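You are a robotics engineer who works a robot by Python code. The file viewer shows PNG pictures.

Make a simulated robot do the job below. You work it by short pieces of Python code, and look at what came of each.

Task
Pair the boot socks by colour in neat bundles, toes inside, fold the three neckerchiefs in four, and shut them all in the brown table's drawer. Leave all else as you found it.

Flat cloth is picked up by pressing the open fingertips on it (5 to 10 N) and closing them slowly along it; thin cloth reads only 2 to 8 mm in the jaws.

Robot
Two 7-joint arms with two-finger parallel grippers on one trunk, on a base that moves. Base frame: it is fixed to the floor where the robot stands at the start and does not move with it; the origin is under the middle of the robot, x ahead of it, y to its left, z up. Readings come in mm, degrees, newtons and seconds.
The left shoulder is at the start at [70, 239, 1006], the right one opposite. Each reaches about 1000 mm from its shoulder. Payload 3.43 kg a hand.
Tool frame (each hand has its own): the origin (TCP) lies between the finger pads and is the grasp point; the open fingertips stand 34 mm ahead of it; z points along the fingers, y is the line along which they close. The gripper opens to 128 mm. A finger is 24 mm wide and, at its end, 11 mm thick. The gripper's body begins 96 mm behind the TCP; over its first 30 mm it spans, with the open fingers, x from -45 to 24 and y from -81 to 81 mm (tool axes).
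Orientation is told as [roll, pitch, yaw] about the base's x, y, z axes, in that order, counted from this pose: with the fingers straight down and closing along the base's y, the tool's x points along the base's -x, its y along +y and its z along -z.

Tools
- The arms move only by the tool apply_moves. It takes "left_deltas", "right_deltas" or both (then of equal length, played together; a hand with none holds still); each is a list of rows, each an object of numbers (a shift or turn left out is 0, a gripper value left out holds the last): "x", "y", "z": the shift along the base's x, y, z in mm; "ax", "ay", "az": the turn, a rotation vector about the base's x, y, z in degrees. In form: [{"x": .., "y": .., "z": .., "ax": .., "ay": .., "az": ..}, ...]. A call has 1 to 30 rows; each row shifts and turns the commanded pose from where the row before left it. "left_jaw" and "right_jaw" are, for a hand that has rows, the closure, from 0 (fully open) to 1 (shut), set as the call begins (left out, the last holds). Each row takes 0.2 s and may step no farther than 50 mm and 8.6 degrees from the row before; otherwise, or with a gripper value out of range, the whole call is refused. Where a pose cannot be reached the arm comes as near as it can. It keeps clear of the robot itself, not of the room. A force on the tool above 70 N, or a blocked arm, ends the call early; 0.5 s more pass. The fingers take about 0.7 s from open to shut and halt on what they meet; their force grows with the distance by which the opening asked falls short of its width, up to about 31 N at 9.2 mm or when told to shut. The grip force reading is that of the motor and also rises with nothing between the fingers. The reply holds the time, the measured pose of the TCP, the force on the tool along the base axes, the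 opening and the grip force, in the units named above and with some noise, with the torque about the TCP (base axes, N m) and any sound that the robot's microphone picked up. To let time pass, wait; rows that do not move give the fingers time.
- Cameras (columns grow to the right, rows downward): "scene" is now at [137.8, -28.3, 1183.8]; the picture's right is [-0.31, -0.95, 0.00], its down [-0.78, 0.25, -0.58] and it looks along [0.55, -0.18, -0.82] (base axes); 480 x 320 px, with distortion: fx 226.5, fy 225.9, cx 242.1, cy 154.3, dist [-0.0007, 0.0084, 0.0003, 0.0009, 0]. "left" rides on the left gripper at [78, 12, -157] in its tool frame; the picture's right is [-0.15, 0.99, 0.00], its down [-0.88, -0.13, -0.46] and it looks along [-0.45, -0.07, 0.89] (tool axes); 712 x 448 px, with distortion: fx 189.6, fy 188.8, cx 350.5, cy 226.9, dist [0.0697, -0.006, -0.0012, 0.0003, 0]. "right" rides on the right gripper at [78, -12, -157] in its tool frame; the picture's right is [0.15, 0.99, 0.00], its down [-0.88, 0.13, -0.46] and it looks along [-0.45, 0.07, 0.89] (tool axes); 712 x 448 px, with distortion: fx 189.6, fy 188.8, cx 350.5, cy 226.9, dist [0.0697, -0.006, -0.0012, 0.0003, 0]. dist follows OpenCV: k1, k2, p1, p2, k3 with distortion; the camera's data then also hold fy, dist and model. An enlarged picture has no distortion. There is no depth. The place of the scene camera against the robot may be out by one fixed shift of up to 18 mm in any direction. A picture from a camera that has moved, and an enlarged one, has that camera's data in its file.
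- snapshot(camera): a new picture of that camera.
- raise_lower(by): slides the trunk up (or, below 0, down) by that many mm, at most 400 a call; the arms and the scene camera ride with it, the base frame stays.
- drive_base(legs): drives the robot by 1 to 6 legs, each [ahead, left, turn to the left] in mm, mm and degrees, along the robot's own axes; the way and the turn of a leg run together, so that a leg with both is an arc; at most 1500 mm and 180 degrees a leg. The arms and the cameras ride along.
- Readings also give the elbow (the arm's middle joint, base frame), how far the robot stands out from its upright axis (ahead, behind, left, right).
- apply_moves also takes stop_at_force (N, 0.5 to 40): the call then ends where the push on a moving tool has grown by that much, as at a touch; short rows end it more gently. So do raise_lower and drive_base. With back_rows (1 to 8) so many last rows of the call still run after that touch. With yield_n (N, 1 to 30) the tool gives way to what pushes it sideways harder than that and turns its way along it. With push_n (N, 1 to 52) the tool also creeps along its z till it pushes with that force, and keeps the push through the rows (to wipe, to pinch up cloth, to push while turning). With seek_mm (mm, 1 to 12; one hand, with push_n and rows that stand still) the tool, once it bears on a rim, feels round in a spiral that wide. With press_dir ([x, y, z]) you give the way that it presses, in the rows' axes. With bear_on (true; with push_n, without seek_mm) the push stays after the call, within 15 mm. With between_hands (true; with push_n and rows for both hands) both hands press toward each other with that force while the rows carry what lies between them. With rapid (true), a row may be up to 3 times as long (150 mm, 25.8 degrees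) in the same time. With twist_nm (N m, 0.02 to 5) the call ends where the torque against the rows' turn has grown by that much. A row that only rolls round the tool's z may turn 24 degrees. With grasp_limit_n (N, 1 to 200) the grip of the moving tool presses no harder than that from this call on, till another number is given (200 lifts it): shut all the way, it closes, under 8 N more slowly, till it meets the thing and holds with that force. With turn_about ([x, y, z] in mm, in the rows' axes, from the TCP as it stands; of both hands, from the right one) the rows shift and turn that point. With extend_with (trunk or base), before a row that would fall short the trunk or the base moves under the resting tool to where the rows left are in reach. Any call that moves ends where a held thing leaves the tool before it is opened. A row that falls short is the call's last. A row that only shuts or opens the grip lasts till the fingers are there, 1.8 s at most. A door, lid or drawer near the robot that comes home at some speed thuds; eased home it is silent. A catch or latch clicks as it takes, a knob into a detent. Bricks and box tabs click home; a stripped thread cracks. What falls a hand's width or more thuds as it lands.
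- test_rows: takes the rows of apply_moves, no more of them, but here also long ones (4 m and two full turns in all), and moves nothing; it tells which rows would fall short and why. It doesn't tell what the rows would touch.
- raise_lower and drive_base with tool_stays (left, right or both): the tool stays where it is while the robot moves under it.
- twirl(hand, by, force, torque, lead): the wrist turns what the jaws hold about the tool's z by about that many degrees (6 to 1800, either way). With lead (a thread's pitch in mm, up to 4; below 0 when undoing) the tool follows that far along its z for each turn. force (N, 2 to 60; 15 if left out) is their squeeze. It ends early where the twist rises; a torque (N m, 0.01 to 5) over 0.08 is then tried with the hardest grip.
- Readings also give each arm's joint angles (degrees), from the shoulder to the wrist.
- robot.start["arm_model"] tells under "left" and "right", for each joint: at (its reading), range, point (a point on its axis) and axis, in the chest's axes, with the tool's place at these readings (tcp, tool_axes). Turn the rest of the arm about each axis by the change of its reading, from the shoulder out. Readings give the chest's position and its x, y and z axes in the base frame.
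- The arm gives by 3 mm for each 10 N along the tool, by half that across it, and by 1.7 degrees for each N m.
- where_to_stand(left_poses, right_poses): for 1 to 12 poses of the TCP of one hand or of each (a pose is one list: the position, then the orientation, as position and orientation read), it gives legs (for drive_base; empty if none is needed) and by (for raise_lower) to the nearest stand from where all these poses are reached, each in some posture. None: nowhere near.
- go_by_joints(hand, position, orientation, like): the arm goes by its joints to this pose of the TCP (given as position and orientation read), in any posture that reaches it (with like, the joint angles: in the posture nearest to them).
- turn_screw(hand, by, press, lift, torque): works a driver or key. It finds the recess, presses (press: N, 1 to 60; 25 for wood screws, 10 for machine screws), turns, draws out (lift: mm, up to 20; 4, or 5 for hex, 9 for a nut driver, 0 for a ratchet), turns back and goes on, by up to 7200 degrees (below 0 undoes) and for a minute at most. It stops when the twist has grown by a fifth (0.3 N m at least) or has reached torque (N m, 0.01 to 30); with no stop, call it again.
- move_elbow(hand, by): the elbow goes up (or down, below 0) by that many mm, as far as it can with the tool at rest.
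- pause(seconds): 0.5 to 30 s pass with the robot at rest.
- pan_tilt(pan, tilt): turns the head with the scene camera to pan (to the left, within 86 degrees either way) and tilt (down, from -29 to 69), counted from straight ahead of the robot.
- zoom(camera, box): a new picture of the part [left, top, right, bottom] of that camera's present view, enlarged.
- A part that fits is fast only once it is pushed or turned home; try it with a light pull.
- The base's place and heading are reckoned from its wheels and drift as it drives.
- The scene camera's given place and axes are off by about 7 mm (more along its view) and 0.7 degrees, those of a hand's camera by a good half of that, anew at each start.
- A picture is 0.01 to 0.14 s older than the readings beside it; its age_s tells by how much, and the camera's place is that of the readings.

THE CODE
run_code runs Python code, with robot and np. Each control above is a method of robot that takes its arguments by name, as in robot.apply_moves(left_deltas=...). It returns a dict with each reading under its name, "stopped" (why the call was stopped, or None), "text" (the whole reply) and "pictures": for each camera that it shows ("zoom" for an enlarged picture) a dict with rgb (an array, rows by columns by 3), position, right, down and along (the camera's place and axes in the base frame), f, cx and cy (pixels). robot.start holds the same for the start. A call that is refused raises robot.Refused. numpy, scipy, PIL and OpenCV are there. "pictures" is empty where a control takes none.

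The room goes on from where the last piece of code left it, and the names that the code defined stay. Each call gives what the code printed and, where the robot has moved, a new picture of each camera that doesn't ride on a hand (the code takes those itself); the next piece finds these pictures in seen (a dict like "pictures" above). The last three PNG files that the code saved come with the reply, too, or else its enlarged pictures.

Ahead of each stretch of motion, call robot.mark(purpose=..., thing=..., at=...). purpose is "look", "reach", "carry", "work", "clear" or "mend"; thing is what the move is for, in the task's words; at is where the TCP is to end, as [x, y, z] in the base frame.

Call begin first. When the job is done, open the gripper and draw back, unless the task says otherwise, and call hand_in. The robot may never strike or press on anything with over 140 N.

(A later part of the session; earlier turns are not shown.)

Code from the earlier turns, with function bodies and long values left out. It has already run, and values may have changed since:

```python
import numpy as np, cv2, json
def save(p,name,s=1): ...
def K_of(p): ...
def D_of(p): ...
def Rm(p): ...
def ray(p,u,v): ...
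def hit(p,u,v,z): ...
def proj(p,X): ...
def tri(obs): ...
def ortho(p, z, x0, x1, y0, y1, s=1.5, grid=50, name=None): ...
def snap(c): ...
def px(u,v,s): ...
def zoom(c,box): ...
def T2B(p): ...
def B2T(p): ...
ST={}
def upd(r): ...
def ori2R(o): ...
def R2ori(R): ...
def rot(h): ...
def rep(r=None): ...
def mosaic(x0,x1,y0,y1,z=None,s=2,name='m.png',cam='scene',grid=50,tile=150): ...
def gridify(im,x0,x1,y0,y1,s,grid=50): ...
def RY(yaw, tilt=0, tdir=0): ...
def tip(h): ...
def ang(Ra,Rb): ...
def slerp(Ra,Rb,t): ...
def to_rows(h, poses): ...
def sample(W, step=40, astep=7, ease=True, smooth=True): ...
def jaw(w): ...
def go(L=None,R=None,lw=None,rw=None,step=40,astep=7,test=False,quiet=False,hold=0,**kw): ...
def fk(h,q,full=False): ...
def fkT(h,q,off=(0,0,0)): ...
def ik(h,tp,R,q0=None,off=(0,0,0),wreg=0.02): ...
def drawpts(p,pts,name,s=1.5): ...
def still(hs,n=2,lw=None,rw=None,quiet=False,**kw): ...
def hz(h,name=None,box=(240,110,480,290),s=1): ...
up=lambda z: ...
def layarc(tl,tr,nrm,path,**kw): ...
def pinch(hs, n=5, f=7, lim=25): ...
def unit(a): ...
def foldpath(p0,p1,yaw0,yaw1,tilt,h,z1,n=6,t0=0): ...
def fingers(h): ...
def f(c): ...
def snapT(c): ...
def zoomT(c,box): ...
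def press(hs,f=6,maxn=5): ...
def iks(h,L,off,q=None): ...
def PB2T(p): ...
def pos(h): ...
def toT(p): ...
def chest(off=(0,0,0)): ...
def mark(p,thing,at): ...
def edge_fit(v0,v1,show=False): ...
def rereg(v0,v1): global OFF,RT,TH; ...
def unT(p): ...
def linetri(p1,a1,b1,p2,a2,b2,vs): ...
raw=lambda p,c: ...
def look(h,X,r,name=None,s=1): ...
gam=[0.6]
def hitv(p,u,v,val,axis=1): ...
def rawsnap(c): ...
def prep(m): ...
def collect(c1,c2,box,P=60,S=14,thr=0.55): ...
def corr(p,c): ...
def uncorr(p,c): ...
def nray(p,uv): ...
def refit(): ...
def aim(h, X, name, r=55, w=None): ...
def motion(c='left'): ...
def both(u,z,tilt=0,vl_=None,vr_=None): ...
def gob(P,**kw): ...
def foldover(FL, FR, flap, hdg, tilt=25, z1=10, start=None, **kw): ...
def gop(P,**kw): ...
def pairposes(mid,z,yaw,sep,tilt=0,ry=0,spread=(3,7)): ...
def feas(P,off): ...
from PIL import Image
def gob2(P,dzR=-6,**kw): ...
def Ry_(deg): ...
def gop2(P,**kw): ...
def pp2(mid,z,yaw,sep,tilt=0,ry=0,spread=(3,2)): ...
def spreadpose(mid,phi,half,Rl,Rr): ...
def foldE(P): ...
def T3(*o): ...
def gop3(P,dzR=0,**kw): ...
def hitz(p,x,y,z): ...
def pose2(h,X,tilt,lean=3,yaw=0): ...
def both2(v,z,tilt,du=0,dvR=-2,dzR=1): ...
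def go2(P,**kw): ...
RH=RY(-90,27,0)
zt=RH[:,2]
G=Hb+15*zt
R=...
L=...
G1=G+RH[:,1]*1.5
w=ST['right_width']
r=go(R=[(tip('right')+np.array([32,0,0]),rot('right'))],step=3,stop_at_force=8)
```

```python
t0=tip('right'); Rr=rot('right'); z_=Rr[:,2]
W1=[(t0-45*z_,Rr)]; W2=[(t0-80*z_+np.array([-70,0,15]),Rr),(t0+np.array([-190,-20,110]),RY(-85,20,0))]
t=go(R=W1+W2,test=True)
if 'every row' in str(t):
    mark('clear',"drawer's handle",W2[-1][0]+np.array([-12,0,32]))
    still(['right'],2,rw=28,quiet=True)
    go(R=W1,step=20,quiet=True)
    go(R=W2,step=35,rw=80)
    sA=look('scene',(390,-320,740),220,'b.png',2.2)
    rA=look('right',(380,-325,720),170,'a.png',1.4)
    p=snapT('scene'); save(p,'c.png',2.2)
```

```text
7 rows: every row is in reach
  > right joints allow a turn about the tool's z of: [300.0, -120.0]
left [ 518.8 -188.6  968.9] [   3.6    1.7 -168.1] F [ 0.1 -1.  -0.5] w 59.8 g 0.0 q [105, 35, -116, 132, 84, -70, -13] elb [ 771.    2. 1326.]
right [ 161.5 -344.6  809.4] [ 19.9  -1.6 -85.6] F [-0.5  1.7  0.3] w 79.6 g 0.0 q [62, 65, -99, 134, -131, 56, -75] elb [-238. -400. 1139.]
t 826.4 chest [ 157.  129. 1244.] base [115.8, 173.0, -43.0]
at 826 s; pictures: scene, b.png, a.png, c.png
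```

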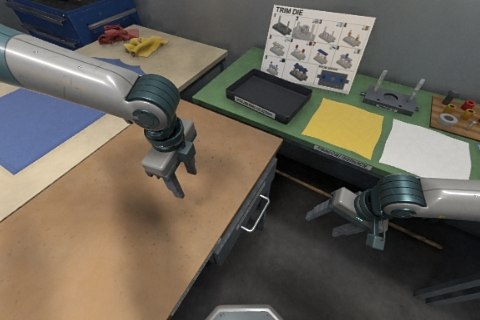

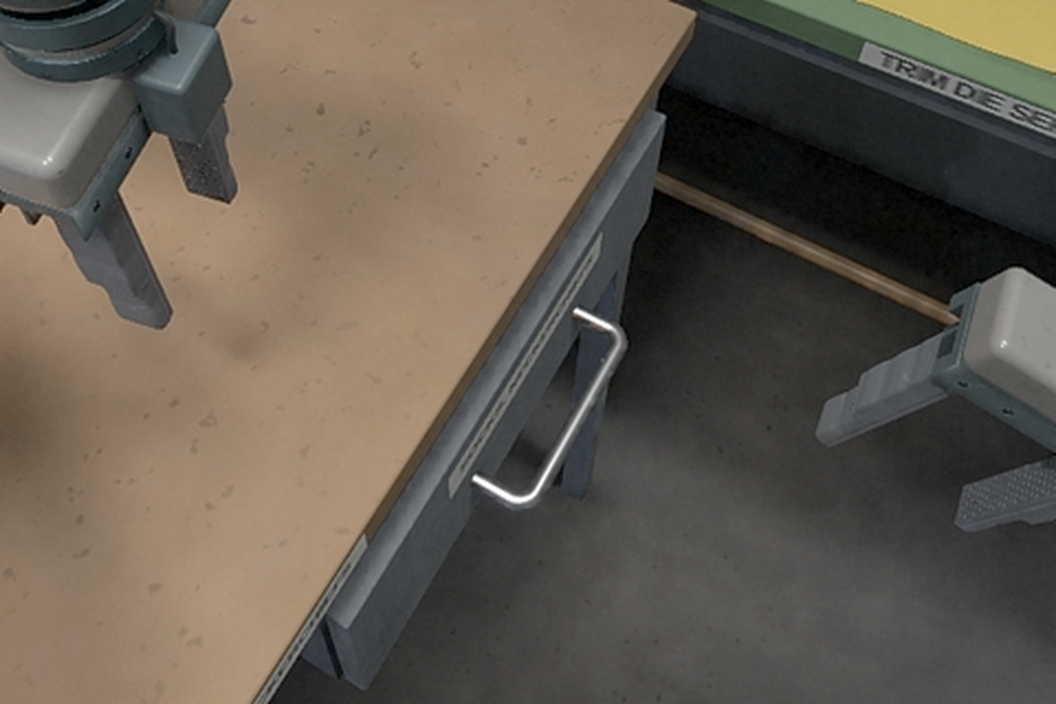

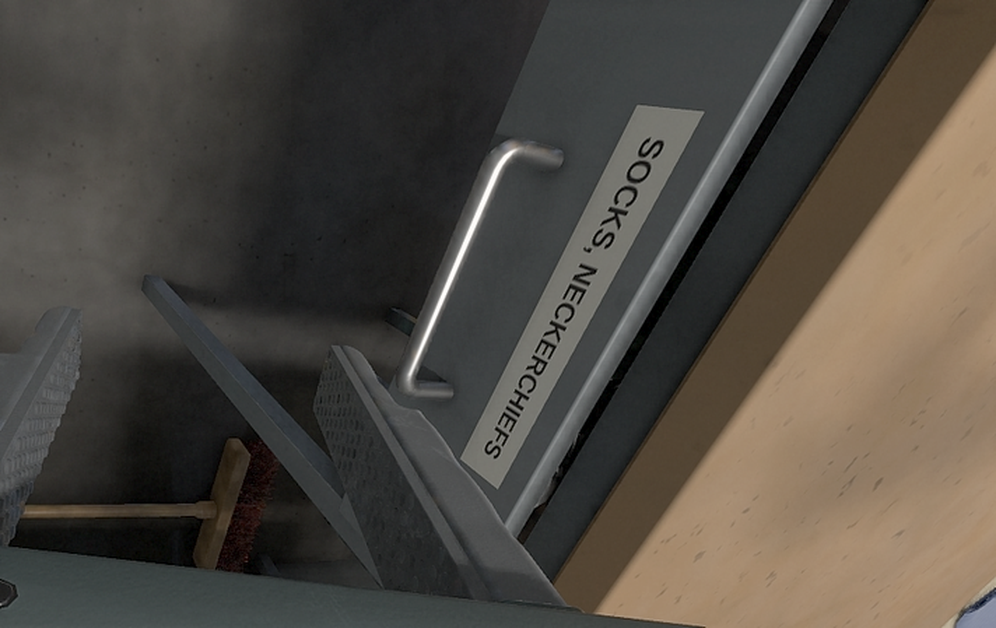

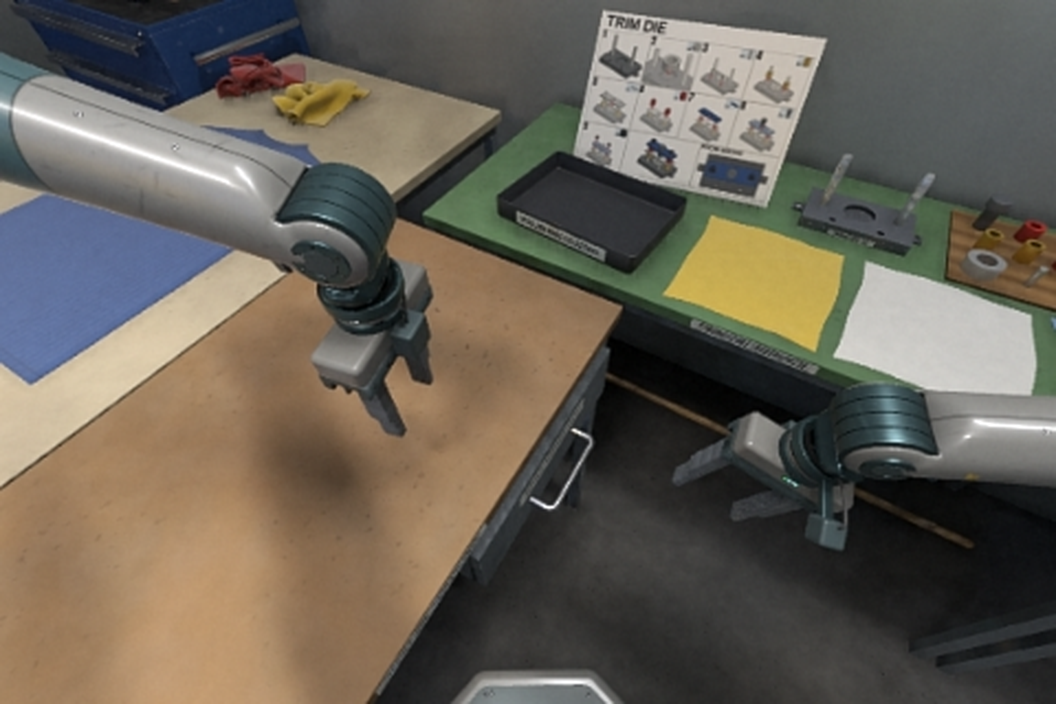

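```python
X=hitz(rA,562/1.4,465/1.4,762); print(X.round())
gam[0]=0.5
look('right',X,35,'a.png',1.4)
a=hitz(rA,490/1.4,185/1.4,681); b=hitz(rA,415/1.4,355/1.4,681); print('bar',a.round(1),b.round(1))
Image.fromarray(robot.start['pictures']['scene']['rgb']).resize((1056,704),Image.LANCZOS).save('b.png')
Image.fromarray(robot.start['pictures']['right']['rgb']).resize((1068,672),Image.LANCZOS).save('c.png') if 'right' in robot.start['pictures'] else None
```

```text
[ 406. -394.  762.]
bar [ 357.4 -272.1  681. ] [ 355.7 -370.1  681. ]
at 826 s; pictures: a.png, b.png, c.png
```

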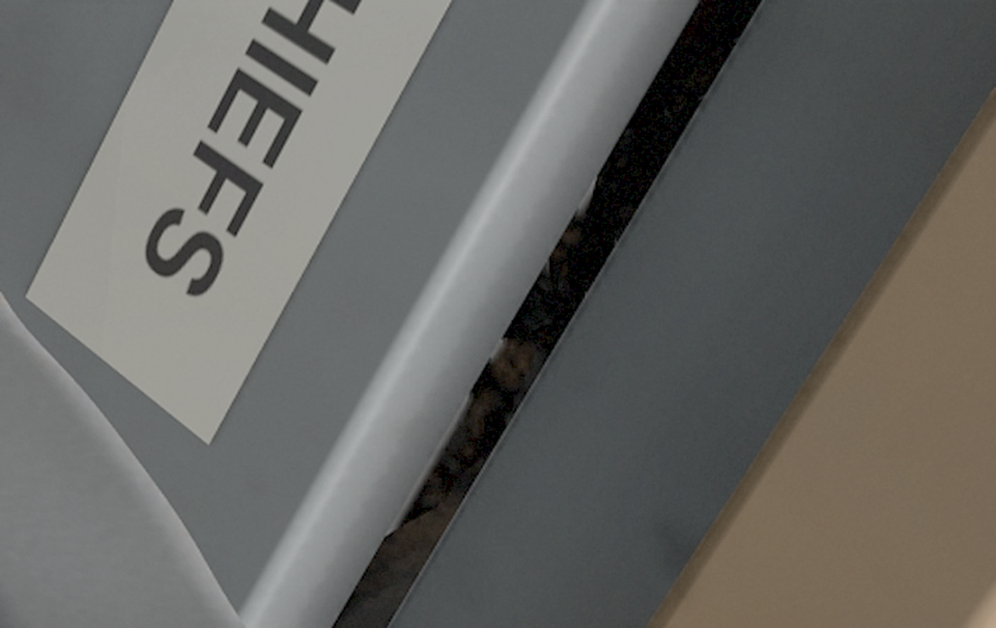

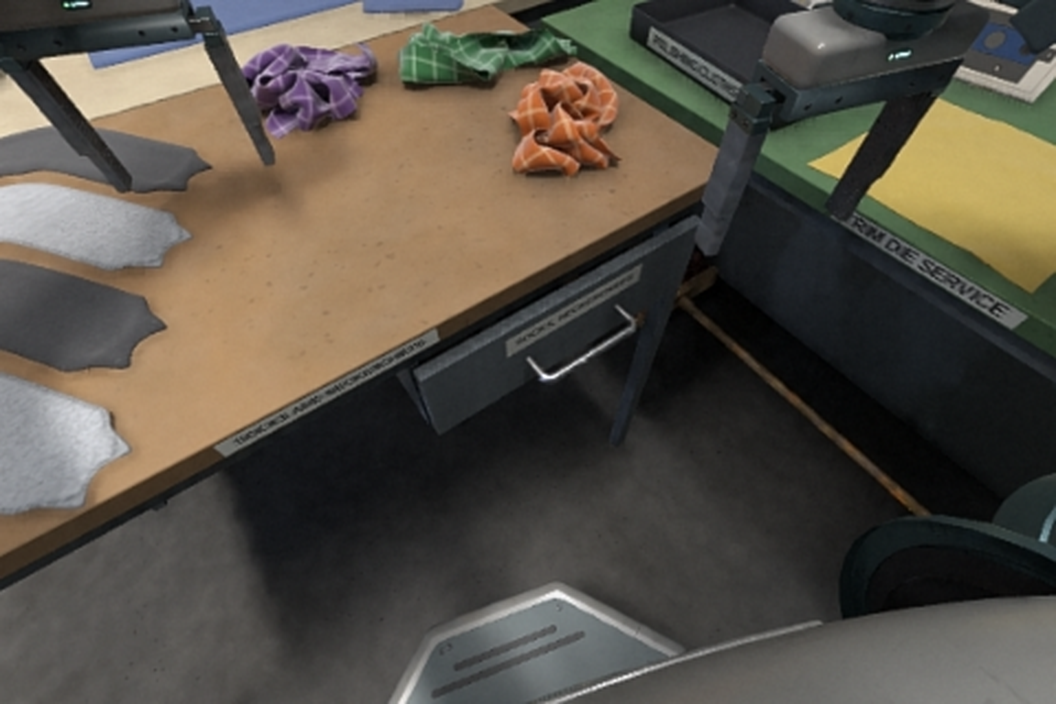

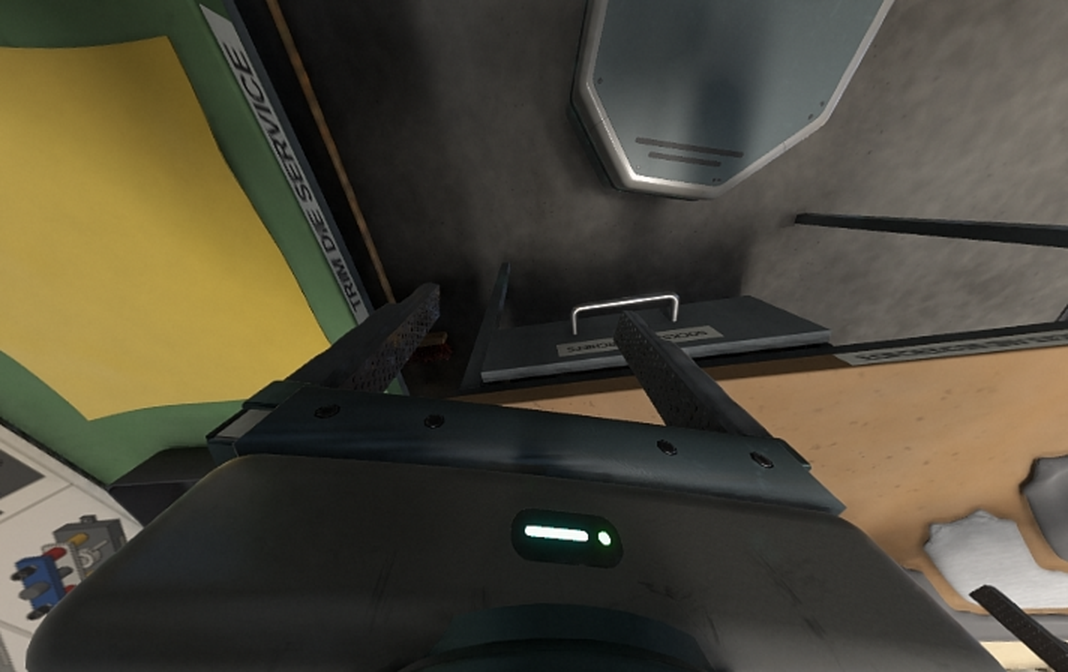

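Request:
hand_in()

```text
Handed in.
```

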